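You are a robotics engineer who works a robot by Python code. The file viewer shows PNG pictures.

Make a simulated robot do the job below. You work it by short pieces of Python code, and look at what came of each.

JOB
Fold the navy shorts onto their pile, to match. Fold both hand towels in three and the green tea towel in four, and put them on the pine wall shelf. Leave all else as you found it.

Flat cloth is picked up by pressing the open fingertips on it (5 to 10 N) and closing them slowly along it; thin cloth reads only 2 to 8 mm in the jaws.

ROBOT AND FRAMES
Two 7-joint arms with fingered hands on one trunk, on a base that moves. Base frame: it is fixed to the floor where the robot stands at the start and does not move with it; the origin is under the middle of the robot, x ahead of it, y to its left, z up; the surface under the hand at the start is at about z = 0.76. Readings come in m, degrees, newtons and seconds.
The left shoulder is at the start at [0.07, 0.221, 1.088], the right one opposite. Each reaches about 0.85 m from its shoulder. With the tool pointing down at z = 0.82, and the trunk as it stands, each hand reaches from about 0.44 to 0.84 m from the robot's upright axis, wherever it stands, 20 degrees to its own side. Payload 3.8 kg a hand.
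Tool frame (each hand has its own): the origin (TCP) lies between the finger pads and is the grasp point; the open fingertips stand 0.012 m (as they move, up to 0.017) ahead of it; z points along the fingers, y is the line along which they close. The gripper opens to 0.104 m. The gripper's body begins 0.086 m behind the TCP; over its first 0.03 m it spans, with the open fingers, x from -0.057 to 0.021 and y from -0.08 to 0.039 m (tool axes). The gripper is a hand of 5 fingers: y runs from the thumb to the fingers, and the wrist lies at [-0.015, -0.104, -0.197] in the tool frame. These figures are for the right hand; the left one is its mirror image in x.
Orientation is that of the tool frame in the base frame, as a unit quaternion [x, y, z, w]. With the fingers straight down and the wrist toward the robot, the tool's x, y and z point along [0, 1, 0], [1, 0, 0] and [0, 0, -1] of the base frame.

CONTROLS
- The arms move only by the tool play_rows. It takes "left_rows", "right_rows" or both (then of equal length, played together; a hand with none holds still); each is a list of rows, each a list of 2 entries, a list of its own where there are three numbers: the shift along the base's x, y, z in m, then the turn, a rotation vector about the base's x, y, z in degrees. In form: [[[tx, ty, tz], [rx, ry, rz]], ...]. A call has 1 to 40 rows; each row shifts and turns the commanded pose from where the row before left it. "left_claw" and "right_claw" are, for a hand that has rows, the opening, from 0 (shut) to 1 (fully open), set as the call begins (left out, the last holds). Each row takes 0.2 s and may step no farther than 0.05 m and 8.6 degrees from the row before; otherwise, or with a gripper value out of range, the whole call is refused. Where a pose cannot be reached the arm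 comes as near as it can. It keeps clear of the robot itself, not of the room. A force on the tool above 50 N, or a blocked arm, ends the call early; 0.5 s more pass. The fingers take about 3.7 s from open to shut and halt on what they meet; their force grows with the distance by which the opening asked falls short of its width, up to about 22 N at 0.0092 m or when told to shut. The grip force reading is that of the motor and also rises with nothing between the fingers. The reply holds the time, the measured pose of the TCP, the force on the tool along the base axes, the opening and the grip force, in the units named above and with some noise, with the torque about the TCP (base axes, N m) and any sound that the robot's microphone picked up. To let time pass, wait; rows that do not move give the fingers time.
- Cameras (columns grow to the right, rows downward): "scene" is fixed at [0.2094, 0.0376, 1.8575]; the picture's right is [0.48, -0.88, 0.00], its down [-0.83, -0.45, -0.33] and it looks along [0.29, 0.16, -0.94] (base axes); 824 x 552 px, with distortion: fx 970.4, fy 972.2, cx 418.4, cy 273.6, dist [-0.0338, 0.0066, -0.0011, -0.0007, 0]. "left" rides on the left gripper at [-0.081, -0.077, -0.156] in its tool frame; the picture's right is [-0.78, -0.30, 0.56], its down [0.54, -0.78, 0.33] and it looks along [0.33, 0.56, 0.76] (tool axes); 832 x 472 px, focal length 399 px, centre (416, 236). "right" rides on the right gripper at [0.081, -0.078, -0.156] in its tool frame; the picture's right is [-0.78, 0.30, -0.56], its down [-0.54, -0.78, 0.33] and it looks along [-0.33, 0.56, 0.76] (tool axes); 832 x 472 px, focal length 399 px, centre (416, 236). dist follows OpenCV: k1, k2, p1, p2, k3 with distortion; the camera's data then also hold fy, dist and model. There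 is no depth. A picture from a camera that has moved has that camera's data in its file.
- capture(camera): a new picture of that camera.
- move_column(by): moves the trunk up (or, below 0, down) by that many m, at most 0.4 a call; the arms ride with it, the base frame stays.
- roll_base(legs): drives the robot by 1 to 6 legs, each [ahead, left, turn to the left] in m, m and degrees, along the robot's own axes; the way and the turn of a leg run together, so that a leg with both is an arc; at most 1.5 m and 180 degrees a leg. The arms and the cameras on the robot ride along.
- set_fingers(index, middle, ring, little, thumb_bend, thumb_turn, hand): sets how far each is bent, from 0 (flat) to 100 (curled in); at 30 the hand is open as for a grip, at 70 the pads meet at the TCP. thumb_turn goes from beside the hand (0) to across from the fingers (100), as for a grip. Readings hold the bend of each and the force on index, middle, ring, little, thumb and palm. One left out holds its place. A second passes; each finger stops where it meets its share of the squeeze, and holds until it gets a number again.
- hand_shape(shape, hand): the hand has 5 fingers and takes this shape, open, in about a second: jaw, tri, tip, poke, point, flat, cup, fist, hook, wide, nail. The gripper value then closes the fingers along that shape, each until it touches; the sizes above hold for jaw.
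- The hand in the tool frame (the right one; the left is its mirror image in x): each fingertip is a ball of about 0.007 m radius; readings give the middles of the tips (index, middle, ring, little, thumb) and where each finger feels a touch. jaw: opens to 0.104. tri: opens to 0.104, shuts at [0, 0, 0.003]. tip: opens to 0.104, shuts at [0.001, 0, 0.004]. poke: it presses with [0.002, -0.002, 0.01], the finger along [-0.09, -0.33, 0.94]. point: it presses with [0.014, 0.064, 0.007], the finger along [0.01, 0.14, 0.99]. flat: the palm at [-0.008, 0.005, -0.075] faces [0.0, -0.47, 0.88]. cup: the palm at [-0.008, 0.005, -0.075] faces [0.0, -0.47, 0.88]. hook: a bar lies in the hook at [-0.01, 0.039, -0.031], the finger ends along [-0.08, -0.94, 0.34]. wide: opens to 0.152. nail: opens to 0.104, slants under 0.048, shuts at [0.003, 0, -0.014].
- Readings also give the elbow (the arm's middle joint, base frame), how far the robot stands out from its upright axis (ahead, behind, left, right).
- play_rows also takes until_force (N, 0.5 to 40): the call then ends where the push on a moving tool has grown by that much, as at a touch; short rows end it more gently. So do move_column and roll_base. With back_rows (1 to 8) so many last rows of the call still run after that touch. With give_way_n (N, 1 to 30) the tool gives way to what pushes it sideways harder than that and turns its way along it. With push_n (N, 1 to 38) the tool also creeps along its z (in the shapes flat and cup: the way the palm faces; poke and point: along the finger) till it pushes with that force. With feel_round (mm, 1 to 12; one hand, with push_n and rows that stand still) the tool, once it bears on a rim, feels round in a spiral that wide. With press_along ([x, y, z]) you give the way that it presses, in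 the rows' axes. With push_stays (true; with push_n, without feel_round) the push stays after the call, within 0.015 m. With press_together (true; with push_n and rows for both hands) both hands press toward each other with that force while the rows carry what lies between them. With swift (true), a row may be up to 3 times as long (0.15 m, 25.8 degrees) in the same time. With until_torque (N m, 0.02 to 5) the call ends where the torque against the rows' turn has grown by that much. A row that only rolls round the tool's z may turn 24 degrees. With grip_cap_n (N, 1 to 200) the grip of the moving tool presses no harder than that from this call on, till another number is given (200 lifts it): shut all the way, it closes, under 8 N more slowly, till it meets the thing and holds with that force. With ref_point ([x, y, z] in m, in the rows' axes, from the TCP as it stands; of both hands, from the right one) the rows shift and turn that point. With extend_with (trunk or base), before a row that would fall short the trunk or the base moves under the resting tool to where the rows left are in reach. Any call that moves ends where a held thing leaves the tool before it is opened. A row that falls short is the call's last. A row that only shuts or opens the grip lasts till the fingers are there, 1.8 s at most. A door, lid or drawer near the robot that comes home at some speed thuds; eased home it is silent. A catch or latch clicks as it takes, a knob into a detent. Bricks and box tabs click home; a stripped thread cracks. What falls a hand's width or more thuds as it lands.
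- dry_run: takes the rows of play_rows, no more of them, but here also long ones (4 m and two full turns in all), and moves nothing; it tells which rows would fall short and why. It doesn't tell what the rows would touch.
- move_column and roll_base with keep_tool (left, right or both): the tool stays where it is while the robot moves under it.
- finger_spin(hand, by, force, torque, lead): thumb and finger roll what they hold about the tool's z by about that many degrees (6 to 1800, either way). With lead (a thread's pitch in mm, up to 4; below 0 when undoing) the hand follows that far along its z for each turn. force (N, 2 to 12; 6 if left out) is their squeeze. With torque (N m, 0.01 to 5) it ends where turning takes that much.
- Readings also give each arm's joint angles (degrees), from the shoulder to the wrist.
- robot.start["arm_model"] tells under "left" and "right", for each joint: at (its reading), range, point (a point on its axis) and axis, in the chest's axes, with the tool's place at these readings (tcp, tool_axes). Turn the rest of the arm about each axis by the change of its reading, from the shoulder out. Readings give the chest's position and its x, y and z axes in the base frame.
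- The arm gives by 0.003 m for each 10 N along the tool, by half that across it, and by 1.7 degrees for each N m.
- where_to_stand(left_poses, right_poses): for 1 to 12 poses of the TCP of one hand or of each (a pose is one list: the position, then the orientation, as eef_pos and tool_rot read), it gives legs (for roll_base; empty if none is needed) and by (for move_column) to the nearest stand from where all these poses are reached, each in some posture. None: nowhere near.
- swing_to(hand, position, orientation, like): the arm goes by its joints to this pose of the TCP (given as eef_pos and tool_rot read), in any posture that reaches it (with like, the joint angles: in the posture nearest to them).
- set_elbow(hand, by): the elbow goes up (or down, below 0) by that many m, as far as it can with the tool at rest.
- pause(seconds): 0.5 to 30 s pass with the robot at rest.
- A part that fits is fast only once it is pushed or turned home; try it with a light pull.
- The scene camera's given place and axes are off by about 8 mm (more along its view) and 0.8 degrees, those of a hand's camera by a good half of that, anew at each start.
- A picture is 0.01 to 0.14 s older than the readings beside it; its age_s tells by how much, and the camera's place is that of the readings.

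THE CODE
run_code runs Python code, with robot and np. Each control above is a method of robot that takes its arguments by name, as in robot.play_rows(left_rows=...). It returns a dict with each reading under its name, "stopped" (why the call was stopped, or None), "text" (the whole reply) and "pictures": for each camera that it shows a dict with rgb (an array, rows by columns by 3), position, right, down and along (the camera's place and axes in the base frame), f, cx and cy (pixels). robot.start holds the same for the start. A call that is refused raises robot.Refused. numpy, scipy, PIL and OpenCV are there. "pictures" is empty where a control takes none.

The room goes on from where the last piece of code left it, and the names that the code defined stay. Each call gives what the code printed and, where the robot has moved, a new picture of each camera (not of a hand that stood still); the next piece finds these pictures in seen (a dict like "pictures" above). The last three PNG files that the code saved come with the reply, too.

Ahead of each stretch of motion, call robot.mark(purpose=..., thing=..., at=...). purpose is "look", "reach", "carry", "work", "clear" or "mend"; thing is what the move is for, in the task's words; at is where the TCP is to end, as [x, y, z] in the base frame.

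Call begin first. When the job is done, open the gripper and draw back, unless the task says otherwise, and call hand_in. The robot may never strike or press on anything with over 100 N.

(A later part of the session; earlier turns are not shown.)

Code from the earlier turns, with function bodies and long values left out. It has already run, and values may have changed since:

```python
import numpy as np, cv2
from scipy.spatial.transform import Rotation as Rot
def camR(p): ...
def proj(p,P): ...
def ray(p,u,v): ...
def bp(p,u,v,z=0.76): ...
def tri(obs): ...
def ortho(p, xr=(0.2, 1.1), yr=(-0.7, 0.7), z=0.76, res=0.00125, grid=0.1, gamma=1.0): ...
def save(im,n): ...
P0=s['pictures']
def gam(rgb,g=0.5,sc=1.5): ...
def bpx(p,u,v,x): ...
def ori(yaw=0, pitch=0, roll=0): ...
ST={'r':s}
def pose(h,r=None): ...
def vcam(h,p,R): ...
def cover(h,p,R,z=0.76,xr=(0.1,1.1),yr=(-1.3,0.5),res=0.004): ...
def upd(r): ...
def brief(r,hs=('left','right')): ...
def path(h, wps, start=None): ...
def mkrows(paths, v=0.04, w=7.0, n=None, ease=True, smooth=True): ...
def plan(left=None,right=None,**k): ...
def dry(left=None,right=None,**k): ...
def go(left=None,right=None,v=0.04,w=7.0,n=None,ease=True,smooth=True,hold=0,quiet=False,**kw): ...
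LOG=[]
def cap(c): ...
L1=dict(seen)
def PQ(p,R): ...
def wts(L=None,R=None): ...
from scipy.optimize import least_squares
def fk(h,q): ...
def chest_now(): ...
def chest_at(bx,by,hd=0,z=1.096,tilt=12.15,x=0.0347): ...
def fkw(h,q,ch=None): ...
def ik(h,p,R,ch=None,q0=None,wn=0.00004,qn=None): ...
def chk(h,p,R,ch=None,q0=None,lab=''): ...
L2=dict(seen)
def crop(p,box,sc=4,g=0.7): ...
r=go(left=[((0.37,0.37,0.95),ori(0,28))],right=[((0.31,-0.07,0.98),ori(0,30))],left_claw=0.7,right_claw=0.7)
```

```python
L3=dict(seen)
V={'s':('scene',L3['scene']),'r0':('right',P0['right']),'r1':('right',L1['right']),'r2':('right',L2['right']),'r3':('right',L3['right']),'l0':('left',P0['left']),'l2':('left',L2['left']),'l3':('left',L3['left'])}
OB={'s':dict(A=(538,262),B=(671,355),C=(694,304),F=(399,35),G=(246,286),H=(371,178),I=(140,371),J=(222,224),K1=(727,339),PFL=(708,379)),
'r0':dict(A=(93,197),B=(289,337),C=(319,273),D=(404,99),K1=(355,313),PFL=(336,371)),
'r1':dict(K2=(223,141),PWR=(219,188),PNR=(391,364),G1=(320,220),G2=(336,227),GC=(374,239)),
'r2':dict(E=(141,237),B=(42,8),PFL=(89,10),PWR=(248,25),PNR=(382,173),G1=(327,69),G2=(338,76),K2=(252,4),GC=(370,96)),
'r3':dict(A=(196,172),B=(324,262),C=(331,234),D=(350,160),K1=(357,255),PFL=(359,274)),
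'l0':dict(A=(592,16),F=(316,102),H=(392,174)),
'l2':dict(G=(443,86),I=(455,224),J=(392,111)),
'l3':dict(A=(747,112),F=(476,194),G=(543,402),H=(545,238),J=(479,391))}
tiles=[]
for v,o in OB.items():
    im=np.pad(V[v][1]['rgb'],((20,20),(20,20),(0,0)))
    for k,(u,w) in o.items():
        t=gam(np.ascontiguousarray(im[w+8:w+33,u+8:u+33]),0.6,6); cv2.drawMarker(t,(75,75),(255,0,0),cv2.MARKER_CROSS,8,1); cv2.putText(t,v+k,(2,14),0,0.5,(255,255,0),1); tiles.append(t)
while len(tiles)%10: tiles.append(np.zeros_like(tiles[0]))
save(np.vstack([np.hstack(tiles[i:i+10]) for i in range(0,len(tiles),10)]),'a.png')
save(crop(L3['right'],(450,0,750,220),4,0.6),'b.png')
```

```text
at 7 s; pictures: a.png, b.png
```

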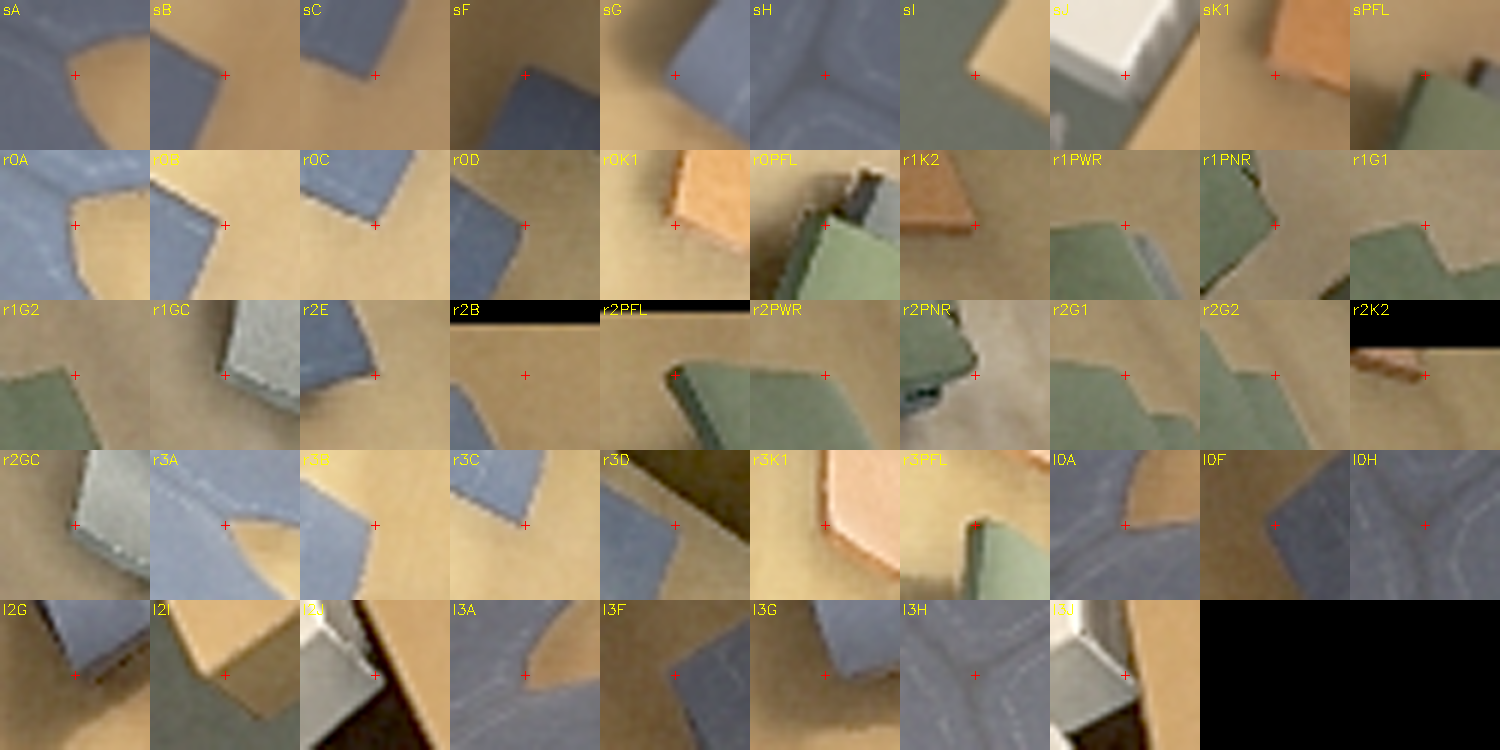

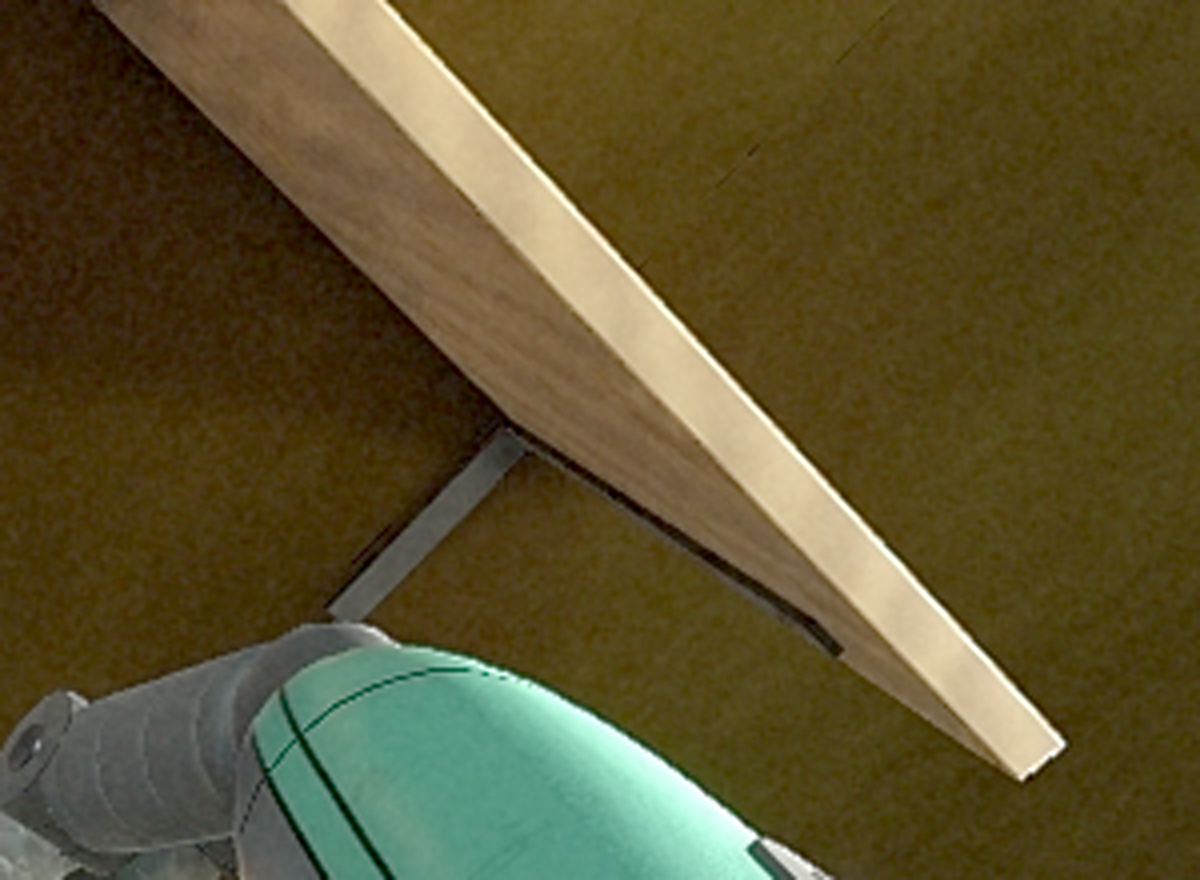

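```python
OB['s'].update(A=(537,260.5),B=(670.5,355),C=(692.7,305),F=(399.3,33.5),G=(244.5,287),H=(370,179),I=(138.5,370),J=(222,224),K1=(726,338),PFL=(708,378.5))
OB['r0'].update(A=(92.3,193.5),B=(288,336.3),C=(319,272.5),D=(403.7,99),K1=(354.5,311.5),PFL=(336,369))
OB['r1'].update(G2=(334.5,226),K2=(223,142))
OB['r2'].update(B=(30.5,9.5),PFL=(91,8),K2=(251,4.5))
OB['r3'].update(A=(197,171),B=(323.6,261.6),PFL=(360.3,273.3))
OB['l0'].update(A=(592,16.7),H=(390.5,174.5))
OB['l2'].update(G=(444.3,85.7),I=(451.5,224.3),J=(390,107))
OB['l3'].update(A=(747.5,114.5),F=(474.7,193.5),G=(542.5,402.5),J=(475,384.5))
COR={c:np.zeros(6) for c in('scene','left','right')}
def corr(c,p,x=None):
    if p.get('fixed'): return p
    x=COR[c] if x is None else x; A=camR(p); u,_,vt=np.linalg.svd(A); A=u@vt
    q=dict(p); q['position']=np.array(p['position'])+x[:3]@A
    B=Rot.from_rotvec(x[3:]).as_matrix()@A
    q['right'],q['down'],q['along']=B; q['fixed']=True; return q
def runBA(plane=('A','B','C','D','E','I','K1','K2','H'),known={},show=True):
    names=sorted({k for o in OB.values() for k in o if k not in known})
    X0=[]
    for k in names:
        obs=[(V[v][1],*o[k]) for v,o in OB.items() if k in o]
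        X0.append(bp(*obs[0],0.765))
    cs=['scene','left','right']; vs=[v for v in OB if V[v][0]!='scene']
    def f(x):
        X=dict(zip(names,x[19+3*len(vs):].reshape(-1,3))); X.update(known); res=[]
        for v,o in OB.items():
            c=V[v][0]; p=corr(c,V[v][1],x[6*cs.index(c):][:6])
            if v in vs: p['position']=p['position']+x[19+3*vs.index(v):][:3]
            ks=list(o); res.append((proj(p,np.array([X[k] for k in ks]))-np.array([o[k] for k in ks])).ravel()/1.0)
        n=sum(map(len,res))
        res+= [x[0:3]/0.007,x[3:6]/np.radians(0.6),x[6:9]/0.004,x[9:12]/np.radians(0.4),x[12:15]/0.004,x[15:18]/np.radians(0.4),[(x[18]-ZT[0])/ZT[1]],x[19:19+3*len(vs)]/0.002]
        res.append([(X[k][2]-x[18]-(0 if k=='I' else 0.003))/0.002 for k in plane if k in X])
        return np.concatenate(res)
    x0=np.r_[np.zeros(18),0.76,np.zeros(3*len(vs)),np.ravel(X0)]
    o=least_squares(f,x0,loss='soft_l1',f_scale=1.5,x_scale=0.01); x=o.x
    for i,c in enumerate(cs): COR[c]=x[6*i:6*i+6]; print(c,np.round(COR[c][:3],4),np.round(np.degrees(COR[c][3:]),2))
    print('table z',x[18],'rms',np.sqrt(np.mean(o.fun**2)))
    X=dict(zip(names,x[19+3*len(vs):].reshape(-1,3)))
    if show: print({k:np.round(v,3).tolist() for k,v in X.items()})
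    return X
ZT=(0.76,0.006)
X=runBA()
sc=corr('scene',L3['scene']); r3=corr('right',L3['right'])
def planecut(p,a,b,q,uv):
    n=np.cross(ray(p,*a),ray(p,*b)); d=ray(q,*uv); o=q['position']; return o+d*(n@(p['position']-o))/(n@d)
# shelf lower front edge in the scene picture
for uv in [(450+285/4,0),(450+1018/4,778/4)]: print('low',planecut(sc,(367,1),(823,209),r3,uv))
for uv in [(450+388/4,0),(450+1066/4,742/4)]: print('top',planecut(sc,(392,0),(823,197),r3,uv))
print(bpx(r3,450+510/4,420/4,1.0))
save(np.vstack([crop(sc,(340,0,440,50),8),crop(sc,(724,165,824,215),8)]),'a.png')
```

```text
scene [ 0.001  -0.002   0.0022] [-0.04 -0.41  0.45]
left [ 0.0007 -0.0036 -0.0014] [0.01 0.3  0.33]
right [-0.0006  0.0013 -0.0006] [0.77 0.07 0.16]
table z 0.761618406282832 rms 0.5152359599269128
{'A': [0.633, 0.097, 0.763], 'B': [0.604, -0.092, 0.764], 'C': [0.673, -0.09, 0.765], 'D': [0.957, -0.082, 0.765], 'E': [0.324, -0.099, 0.765], 'F': [0.824, 0.394, 0.768], 'G': [0.432, 0.383, 0.771], 'G1': [0.535, -0.432, 0.779], 'G2': [0.523, -0.448, 0.779], 'GC': [0.491, -0.507, 0.769], 'H': [0.627, 0.326, 0.765], 'I': [0.289, 0.439, 0.762], 'J': [0.493, 0.455, 0.749], 'K1': [0.655, -0.14, 0.766], 'K2': [0.671, -0.367, 0.764], 'PFL': [0.592, -0.138, 0.787], 'PNR': [0.336, -0.427, 0.781], 'PWR': [0.599, -0.326, 0.788]}
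low [ 0.63801513 -0.08352372  1.14365361]
low [ 0.64579679 -0.44416593  1.14671576]
top [ 0.63830332 -0.10415833  1.16050403]
top [ 0.6445413  -0.44336463  1.16369952]
[ 1.         -0.38350582  1.14267084]
at 7 s; pictures: a.png
```

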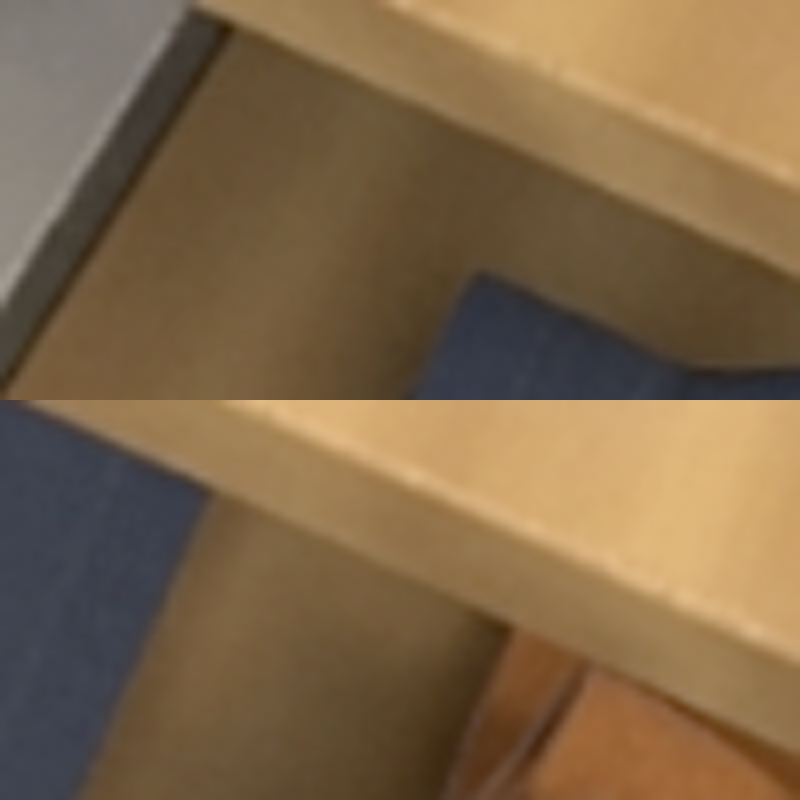

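```python
ZTAB=0.7616
def S(c): return corr(c,seen[c])
def cap(c):
    p=corr(c,robot.capture(camera=c)['pictures'][c]); LOG.append((c,p)); return p
FLAT=corr('scene',L3['scene'])
robot.mark(purpose='reach',thing='navy shorts, near corners',at=[0.354,-0.075,0.775])
r=go(left=[((0.44,0.362,0.86),ori(0,8)),((0.462,0.360,0.805),ori(0))],right=[((0.345,-0.073,0.86),ori(0,8)),((0.354,-0.073,0.80),ori(0))],left_claw=0.40,right_claw=0.40)
print(r['left_fingertips'],r['right_fingertips'],r['right_joint angles'])
def tips(h,r=None):
    r=r or ST['r']; p,R=pose(h,r); return p+R.apply(np.array(r[h+'_fingertips']))
def overlay(p,pts,col=(255,0,0),sc=1.0,g=0.7,box=None):
    im=gam(p['rgb'],g,sc)
    for P in pts:
        uv=proj(p,P)
        if np.all(np.isfinite(uv)): cv2.circle(im,tuple(int(round(v)) for v in (uv+0.5)*sc-0.5),3,col,-1)
    if box: im=im[int(box[1]*sc):int(box[3]*sc),int(box[0]*sc):int(box[2]*sc)]
    return np.ascontiguousarray(im)
def foot(h,z=None):
    t=tips(h).copy(); t[:,2]=z or ZTAB+0.004; return t
for h in('left','right'): save(overlay(cap(h),np.vstack([tips(h),foot(h)]),sc=1.5),h+'.png')
save(ortho(FLAT,xr=(0.25,0.9),yr=(-0.25,0.5),z=0.765,res=0.0007,gamma=0.6,grid=0.05),'c.png')
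```

```text
t=9.4 stopped=None
 l: p=[0.4623, 0.3604, 0.8048] ypr=(0,0,0) F=[0.0, 0.0, 0.1] gap=0.0416 g=0.0 ff=[0.0, 0.1, 0.1, 0.0, 0.0, 0.1] el=[0.0479, 0.4461, 0.9131]
 r: p=[0.3544, -0.0726, 0.8005] ypr=(0,-0,0) F=[-0.4, 0.1, 0.0] gap=0.0408 g=0.0 ff=[0.1, 0.0, 0.1, 0.1, 0.0, 0.1] el=[0.0199, -0.2891, 1.1199]
[[-0.0057, 0.0276, 0.0035], [0.0117, 0.0279, 0.0038], [0.0275, 0.0279, 0.0002], [0.0433, 0.0312, -0.0121], [0.0003, -0.0288, 0.0031]] [[0.0058, 0.0278, 0.0047], [-0.0104, 0.0289, 0.0045], [-0.0269, 0.0282, -0.0001], [-0.0421, 0.0311, -0.0132], [0.0, -0.029, 0.0035]] [116.2, 52.3, -122.2, 102.4, 57.3, -46.9, 67.5]
at 9 s; pictures: scene, right, left, left.png, right.png, c.png
```

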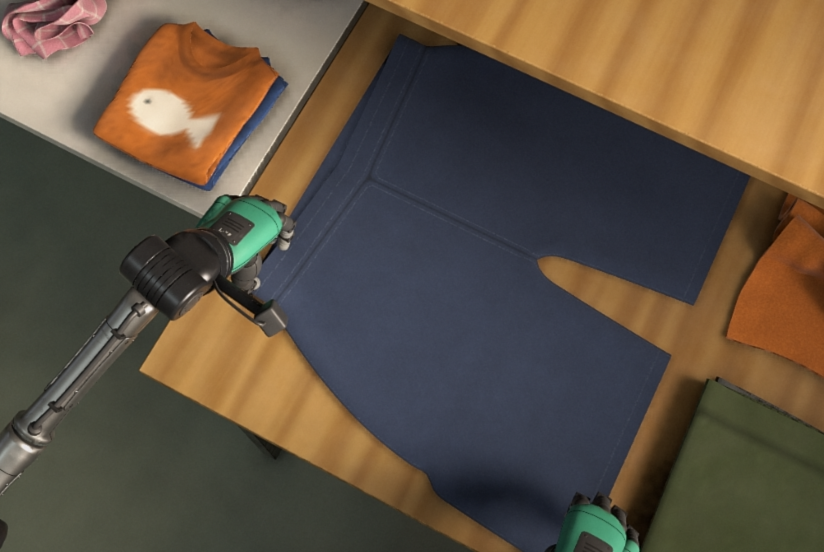

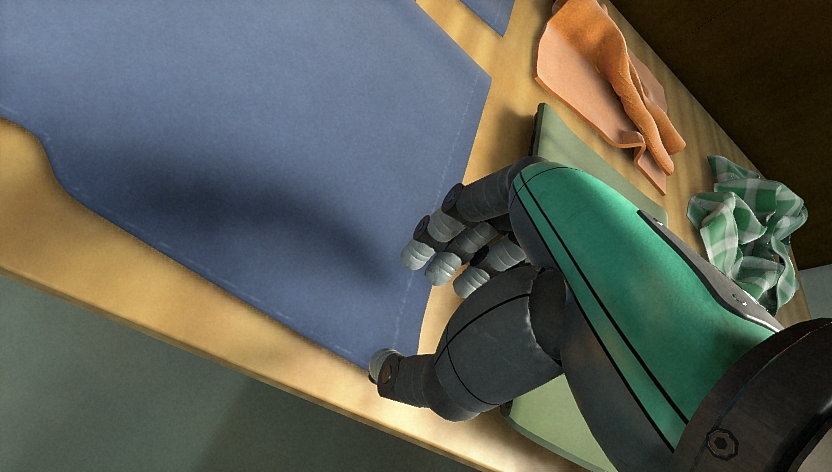

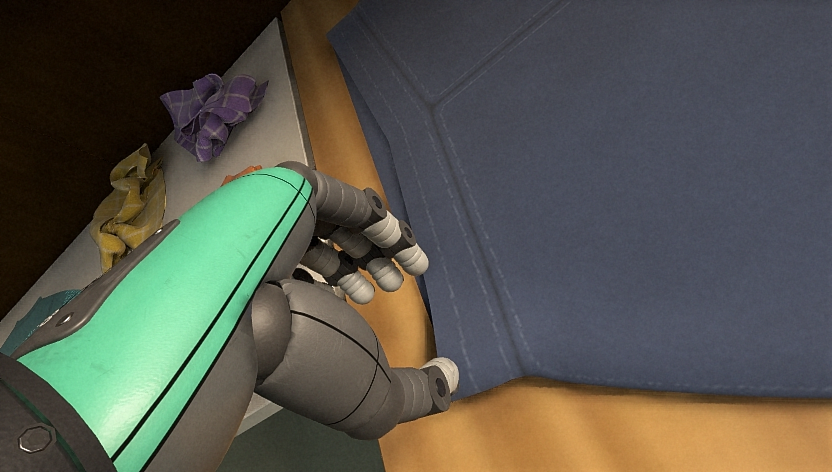

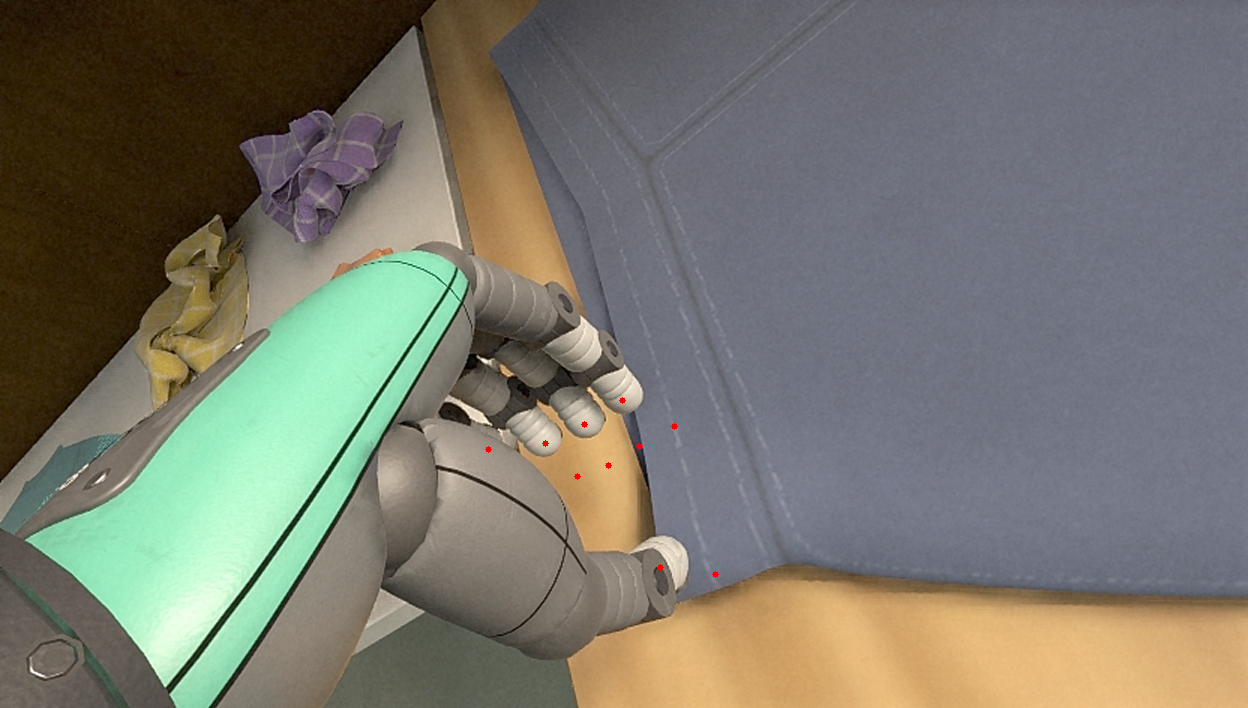

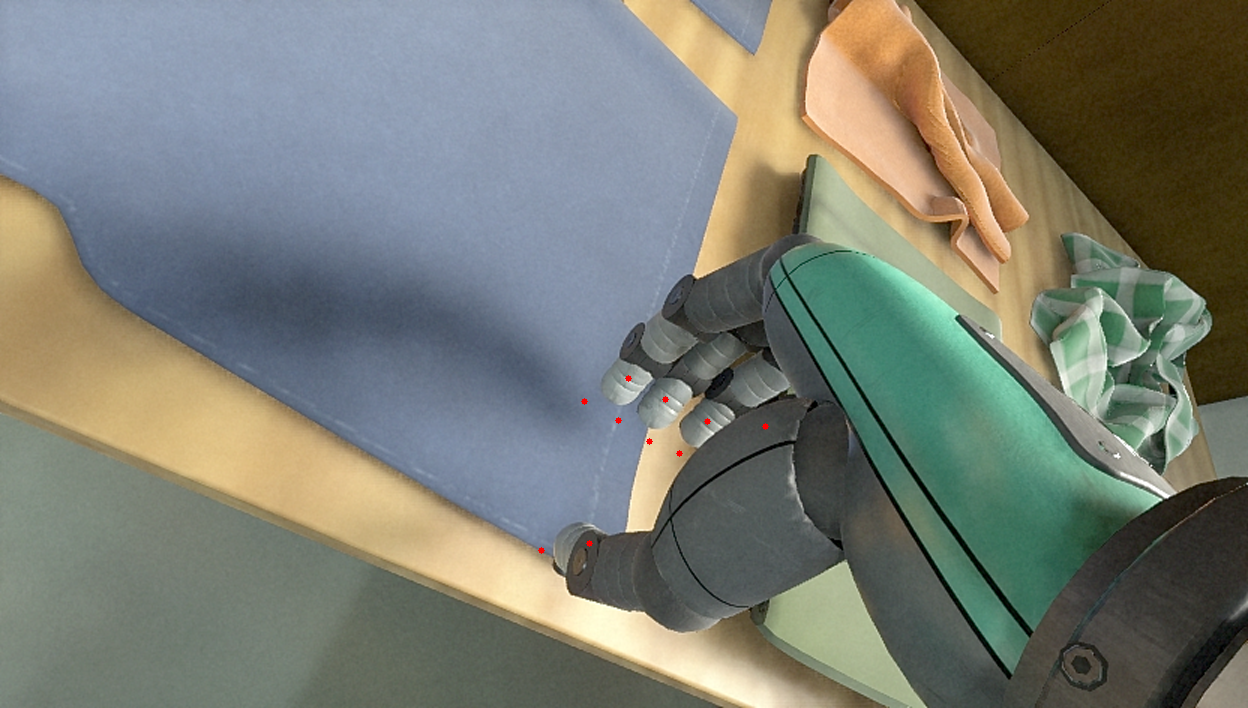

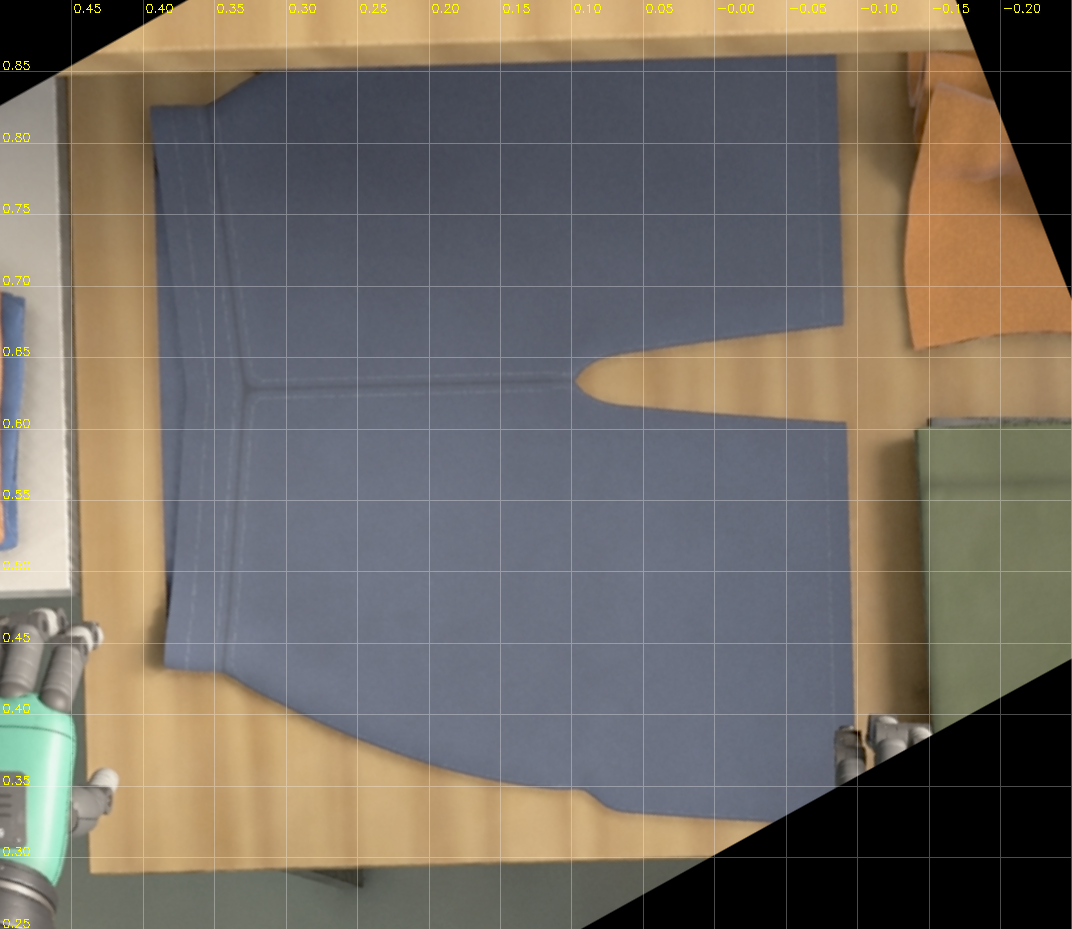

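```python
Z=[[0,0,0],[0,0,0]]
def still(hs,n=3,**kw):
    r=upd(robot.play_rows(**{h+'_rows':[Z]*n for h in hs},**kw)); brief(r,hs); return r
B=('left','right')
robot.mark(purpose='reach',thing='navy shorts, near corners',at=[0.358,-0.07,0.775])
r=go(left=[((0.463,0.349,0.782),ori(0))],right=[((0.358,-0.070,0.780),ori(0))],n=2)
r=still(B,4,push_n=7)
print(r['text'][:300])
```

```text
t=10.4 stopped=None
 l: p=[0.4628, 0.3489, 0.7823] ypr=(0,0,0) F=[-0.2, 0.1, 0.2] gap=0.0416 g=0.2 ff=[0.1, 0.0, 0.0, 0.0, 0.0, 0.0] el=[0.0449, 0.4391, 0.9069]
 r: p=[0.3578, -0.0699, 0.7802] ypr=(0,-0,0) F=[-0.2, -0.3, 0.3] gap=0.0408 g=0.1 ff=[0.1, 0.0, 0.1, 0.0, 0.1, 0.1] el=[0.0272, -0.2839, 1.1108]
t=11.7 stopped=None
 l: p=[0.4621, 0.3494, 0.7708] ypr=(0,0,0) F=[-0.1, -0.1, 0.7] gap=0.0416 g=0.1 ff=[0.0, 0.0, 0.1, 0.0, 0.0, 0.0] el=[0.043, 0.4379, 0.9041]
 r: p=[0.3586, -0.07, 0.7772] ypr=(0,0,-0) F=[-0.8, -0.9, 5.8] gap=0.0416 g=0.1 ff=[0.0, 0.0, 0.0, 0.1, 0.0, 0.0] el=[0.0269, -0.2839, 1.1089]
clock: 11.7
left_eef_pos: [0.4621, 0.3494, 0.7708]
left_tool_rot: [0.706, 0.708, 0.002, 0.001]
left_wrist_force: [-0.1, -0.1, 0.7]
left_mean force: [-0.11, 0.18, 0.16]
left_wrist_torque: [0.02, -0.02, 0.01]
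left_finger_gap: 0.0416
left_gripper_force: 0.1
left_shape: jaw
left_bend: [54.0, 54.0, 54.0,
at 12 s; pictures: scene, right, left
```

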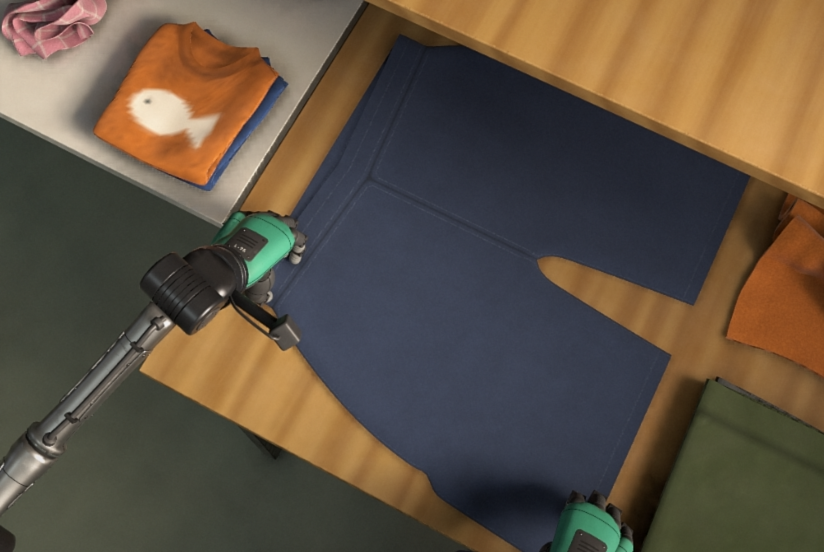

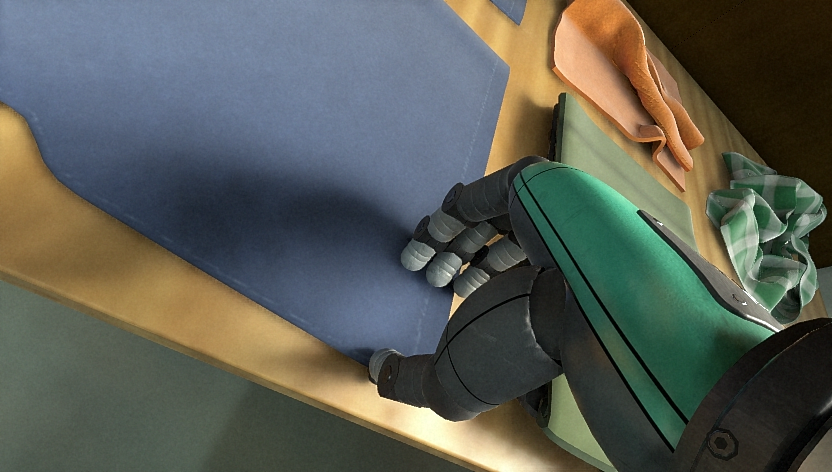

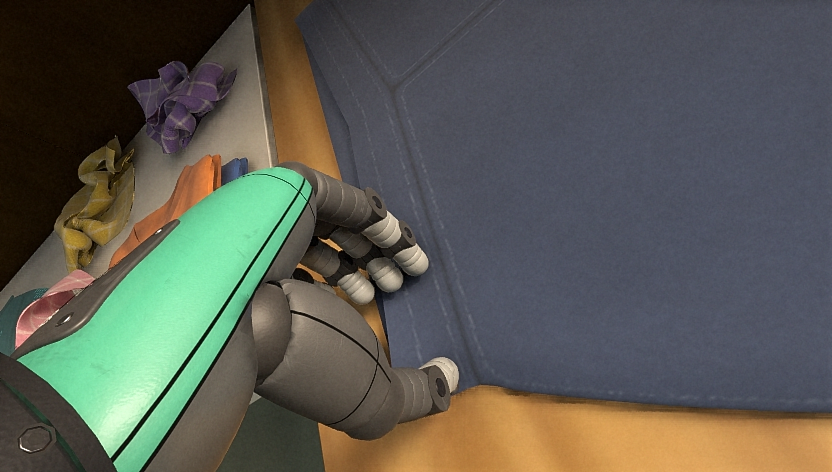

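```python
r=still(B,3,push_n=7)
r=still(B,8,push_n=7,left_claw=0,right_claw=0)
for h in B: print(r[h+'_fingertips'],r[h+'_bend'])
```

```text
t=12.5 stopped=None
 l: p=[0.4627, 0.3491, 0.7688] ypr=(0,1,0) F=[0.1, 0.7, 6.0] gap=0.0419 g=0.1 ff=[0.0, 0.1, 0.0, 0.1, 0.0, 0.0] el=[0.0421, 0.4381, 0.9029]
 r: p=[0.3582, -0.0702, 0.7775] ypr=(0,1,0) F=[-0.9, -0.6, 6.8] gap=0.0408 g=0.1 ff=[0.0, 0.0, 0.0, 0.1, 0.0, 0.1] el=[0.0269, -0.2839, 1.1089]
t=16.3 stopped=None
 l: p=[0.4629, 0.3487, 0.7703] ypr=(0,1,-0) F=[0.2, -0.2, 6.9] gap=0.0 g=22.2 ff=[0.0, 0.0, 0.0, 0.1, 0.1, 0.0] el=[0.043, 0.438, 0.9041]
 r: p=[0.3578, -0.0695, 0.7781] ypr=(0,0,0) F=[-0.6, -0.9, 6.7] gap=0.0 g=22.2 ff=[0.0, 0.0, 0.0, 0.0, 0.0, 0.0] el=[0.0281, -0.2832, 1.1091]
[[-0.0082, 0.0048, 0.0054], [0.0103, 0.0061, 0.0042], [0.0283, 0.0001, 0.0], [0.0434, 0.001, -0.0119], [-0.0009, -0.0127, 0.0038]] [69.0, 70.0, 72.0, 72.0, 69.0, 100.0]
[[0.0076, 0.0086, 0.0045], [-0.0103, 0.0063, 0.0036], [-0.0273, 0.0007, 0.0009], [-0.0422, 0.0039, -0.0121], [0.0012, -0.0053, 0.0029]] [69.0, 70.0, 71.0, 72.0, 70.0, 100.0]
at 16 s; pictures: scene, right, left
```

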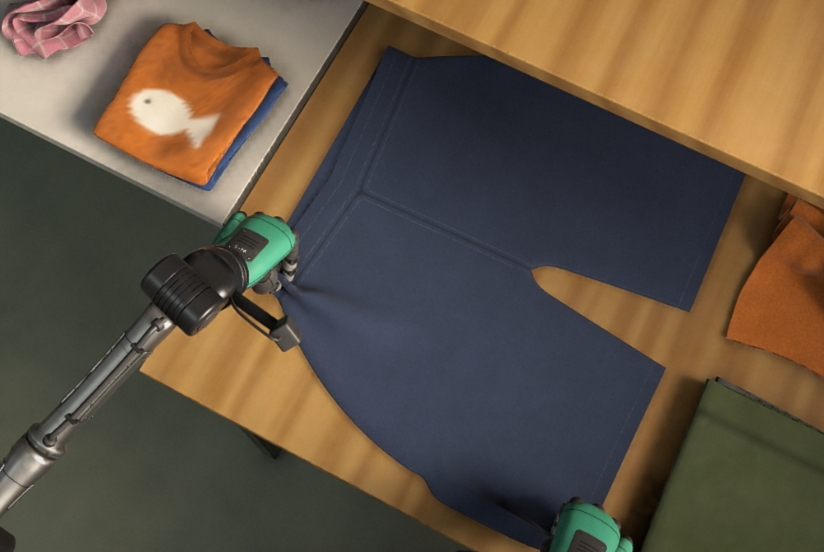

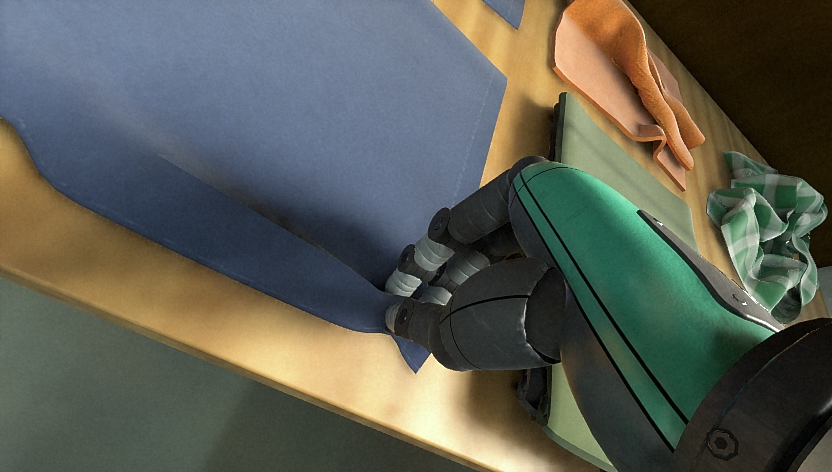

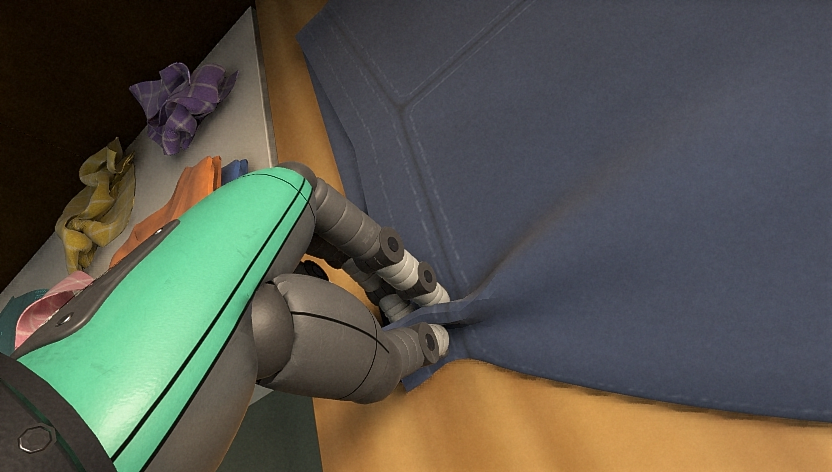

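```python
robot.mark(purpose='work',thing='navy shorts: draw closer and fold leg on leg',at=[0.33,-0.068,0.88])
r=go(left=[((0.445,0.348,0.80),ori(0,4)),((0.415,0.347,0.845),ori(0,10))],right=[((0.35,-0.069,0.815),ori(0,4)),((0.325,-0.067,0.88),ori(0,10))],v=0.025)
```

```text
t=18.0 stopped=None
 l: p=[0.4153, 0.3473, 0.8394] ypr=(-0,9,0) F=[0.2, -0.5, -0.2] gap=0.0 g=22.1 ff=[0.1, 0.0, 0.1, 0.1, 0.0, 0.1] el=[0.002, 0.4721, 0.8782]
 r: p=[0.3252, -0.0675, 0.8755] ypr=(-0,10,-0) F=[0.3, 0.6, -0.7] gap=0.0 g=21.6 ff=[0.1, 0.0, 0.0, 0.1, 0.1, 0.0] el=[-0.0249, -0.3209, 1.128]
at 18 s; pictures: scene, right, left
```

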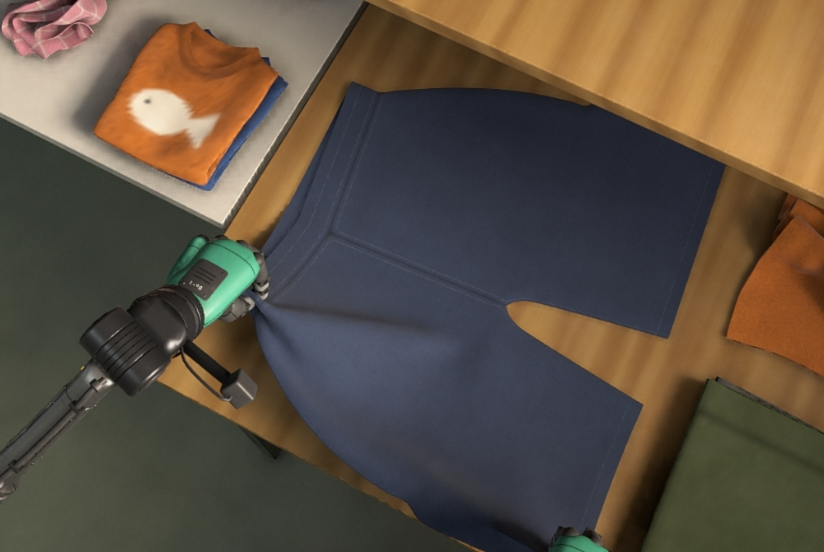

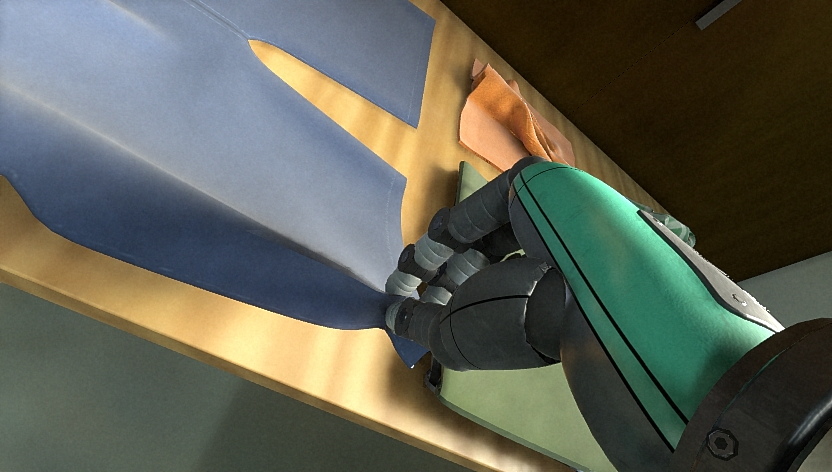

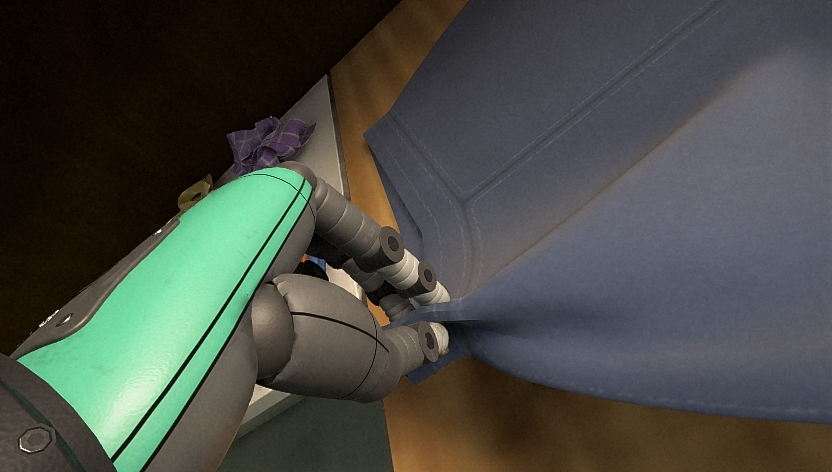

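```python
robot.mark(purpose='work',thing='navy shorts: draw closer and fold leg on leg',at=[0.255,-0.067,0.97])
r=go(left=[((0.305,0.347,0.868),ori(0,15))],right=[((0.255,-0.067,0.97),ori(0,15))],v=0.025)
def oscene(name='o.png',z=0.765,xr=(0.2,0.9),yr=(-0.3,0.5),res=0.0008,grid=0.05,g=0.6):
    p=cap('scene'); save(ortho(p,xr=xr,yr=yr,z=z,res=res,gamma=g,grid=grid),name); return p
p=oscene()
```

```text
t=19.9 stopped=None
 l: p=[0.3043, 0.3469, 0.868] ypr=(-0,15,-0) F=[0.3, -0.8, -1.0] gap=0.0 g=22.6 ff=[0.0, 0.1, 0.1, 0.1, 0.0, 0.1] el=[-0.0792, 0.5131, 0.8521]
 r: p=[0.2549, -0.0663, 0.9703] ypr=(-0,15,-0) F=[0.3, 0.5, -0.8] gap=0.0 g=22.0 ff=[0.0, 0.1, 0.1, 0.0, 0.0, 0.0] el=[-0.0862, -0.3498, 1.1271]
at 20 s; pictures: scene, right, left, o.png
```

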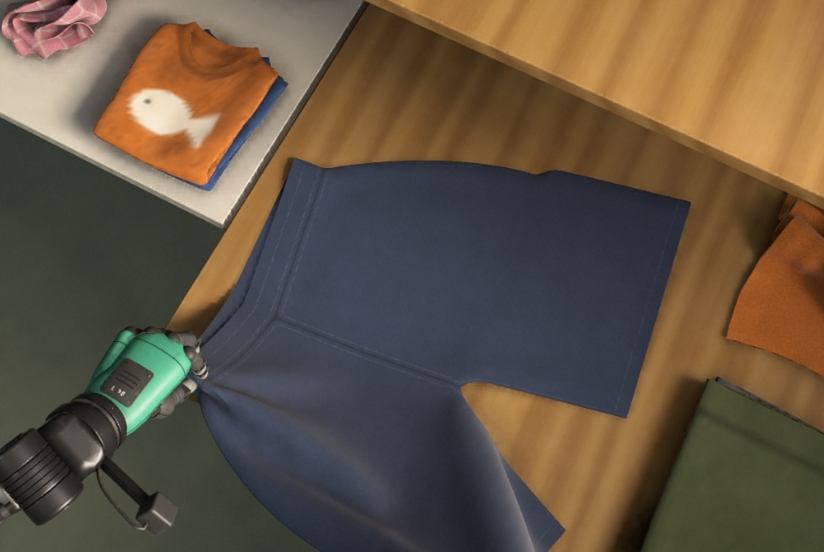

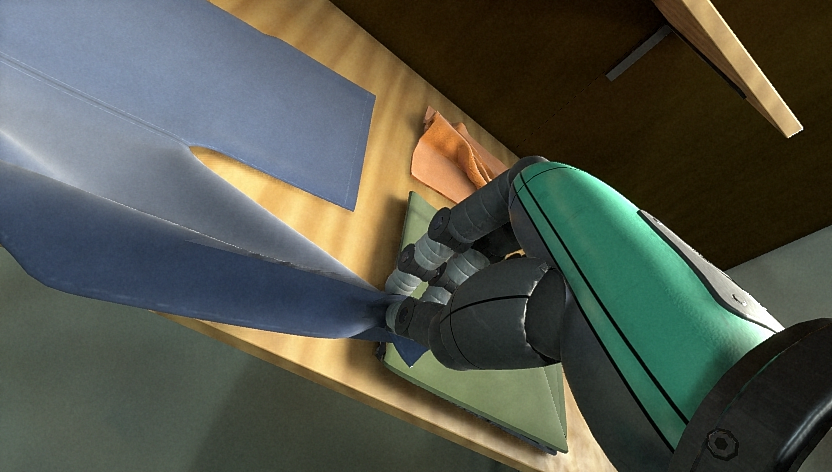

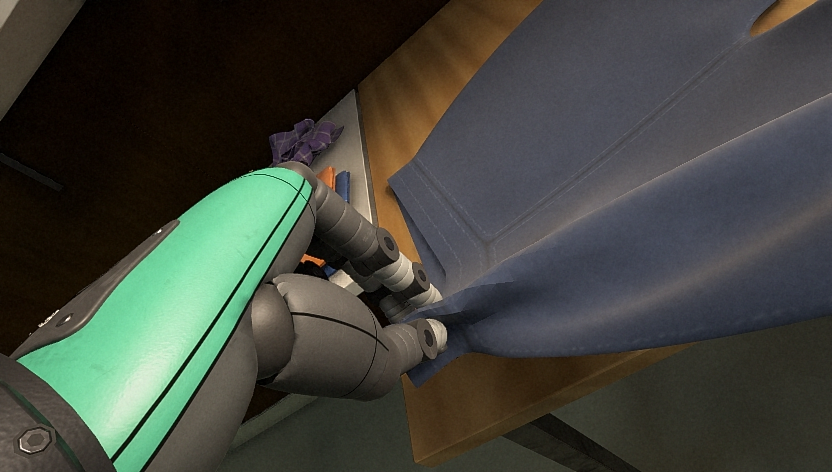

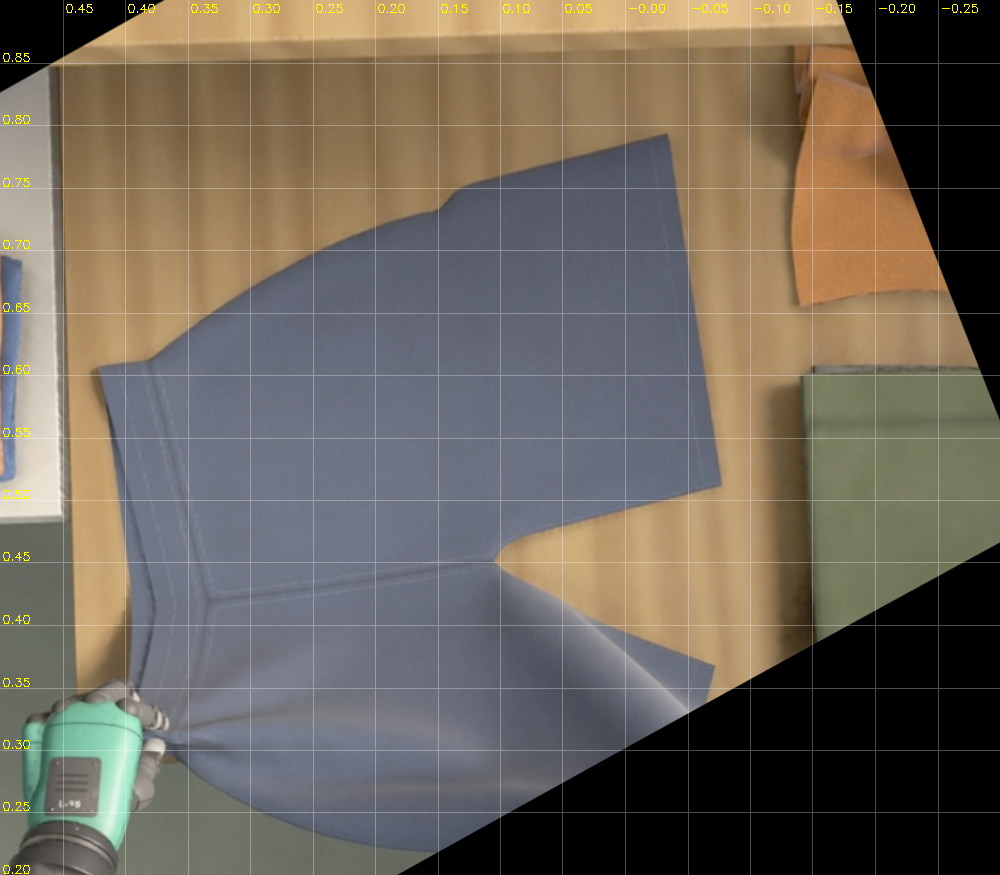

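```python
robot.mark(purpose='work',thing='navy shorts: fold leg on leg',at=[0.40,-0.065,1.04])
r=go(left=[((0.325,0.347,0.885),ori(0,12)),((0.40,0.352,0.905),ori(0,0))],right=[((0.265,-0.06,1.025),ori(0,15)),((0.39,-0.06,1.045),ori(0,0))],v=0.025)
p=oscene()
```

```text
t=23.4 stopped=None
 l: p=[0.4007, 0.3523, 0.9049] ypr=(0,0,0) F=[-0.4, -1.0, 0.0] gap=0.0 g=21.8 ff=[0.0, 0.1, 0.0, 0.0, 0.0, 0.0] el=[0.042, 0.4661, 0.9169]
 r: p=[0.39, -0.0605, 1.0441] ypr=(0,0,0) F=[0.0, 0.7, -1.1] gap=0.0 g=21.8 ff=[0.0, 0.0, 0.1, 0.0, 0.0, 0.0] el=[0.0191, -0.266, 1.1919]
at 24 s; pictures: scene, right, left, o.png
```

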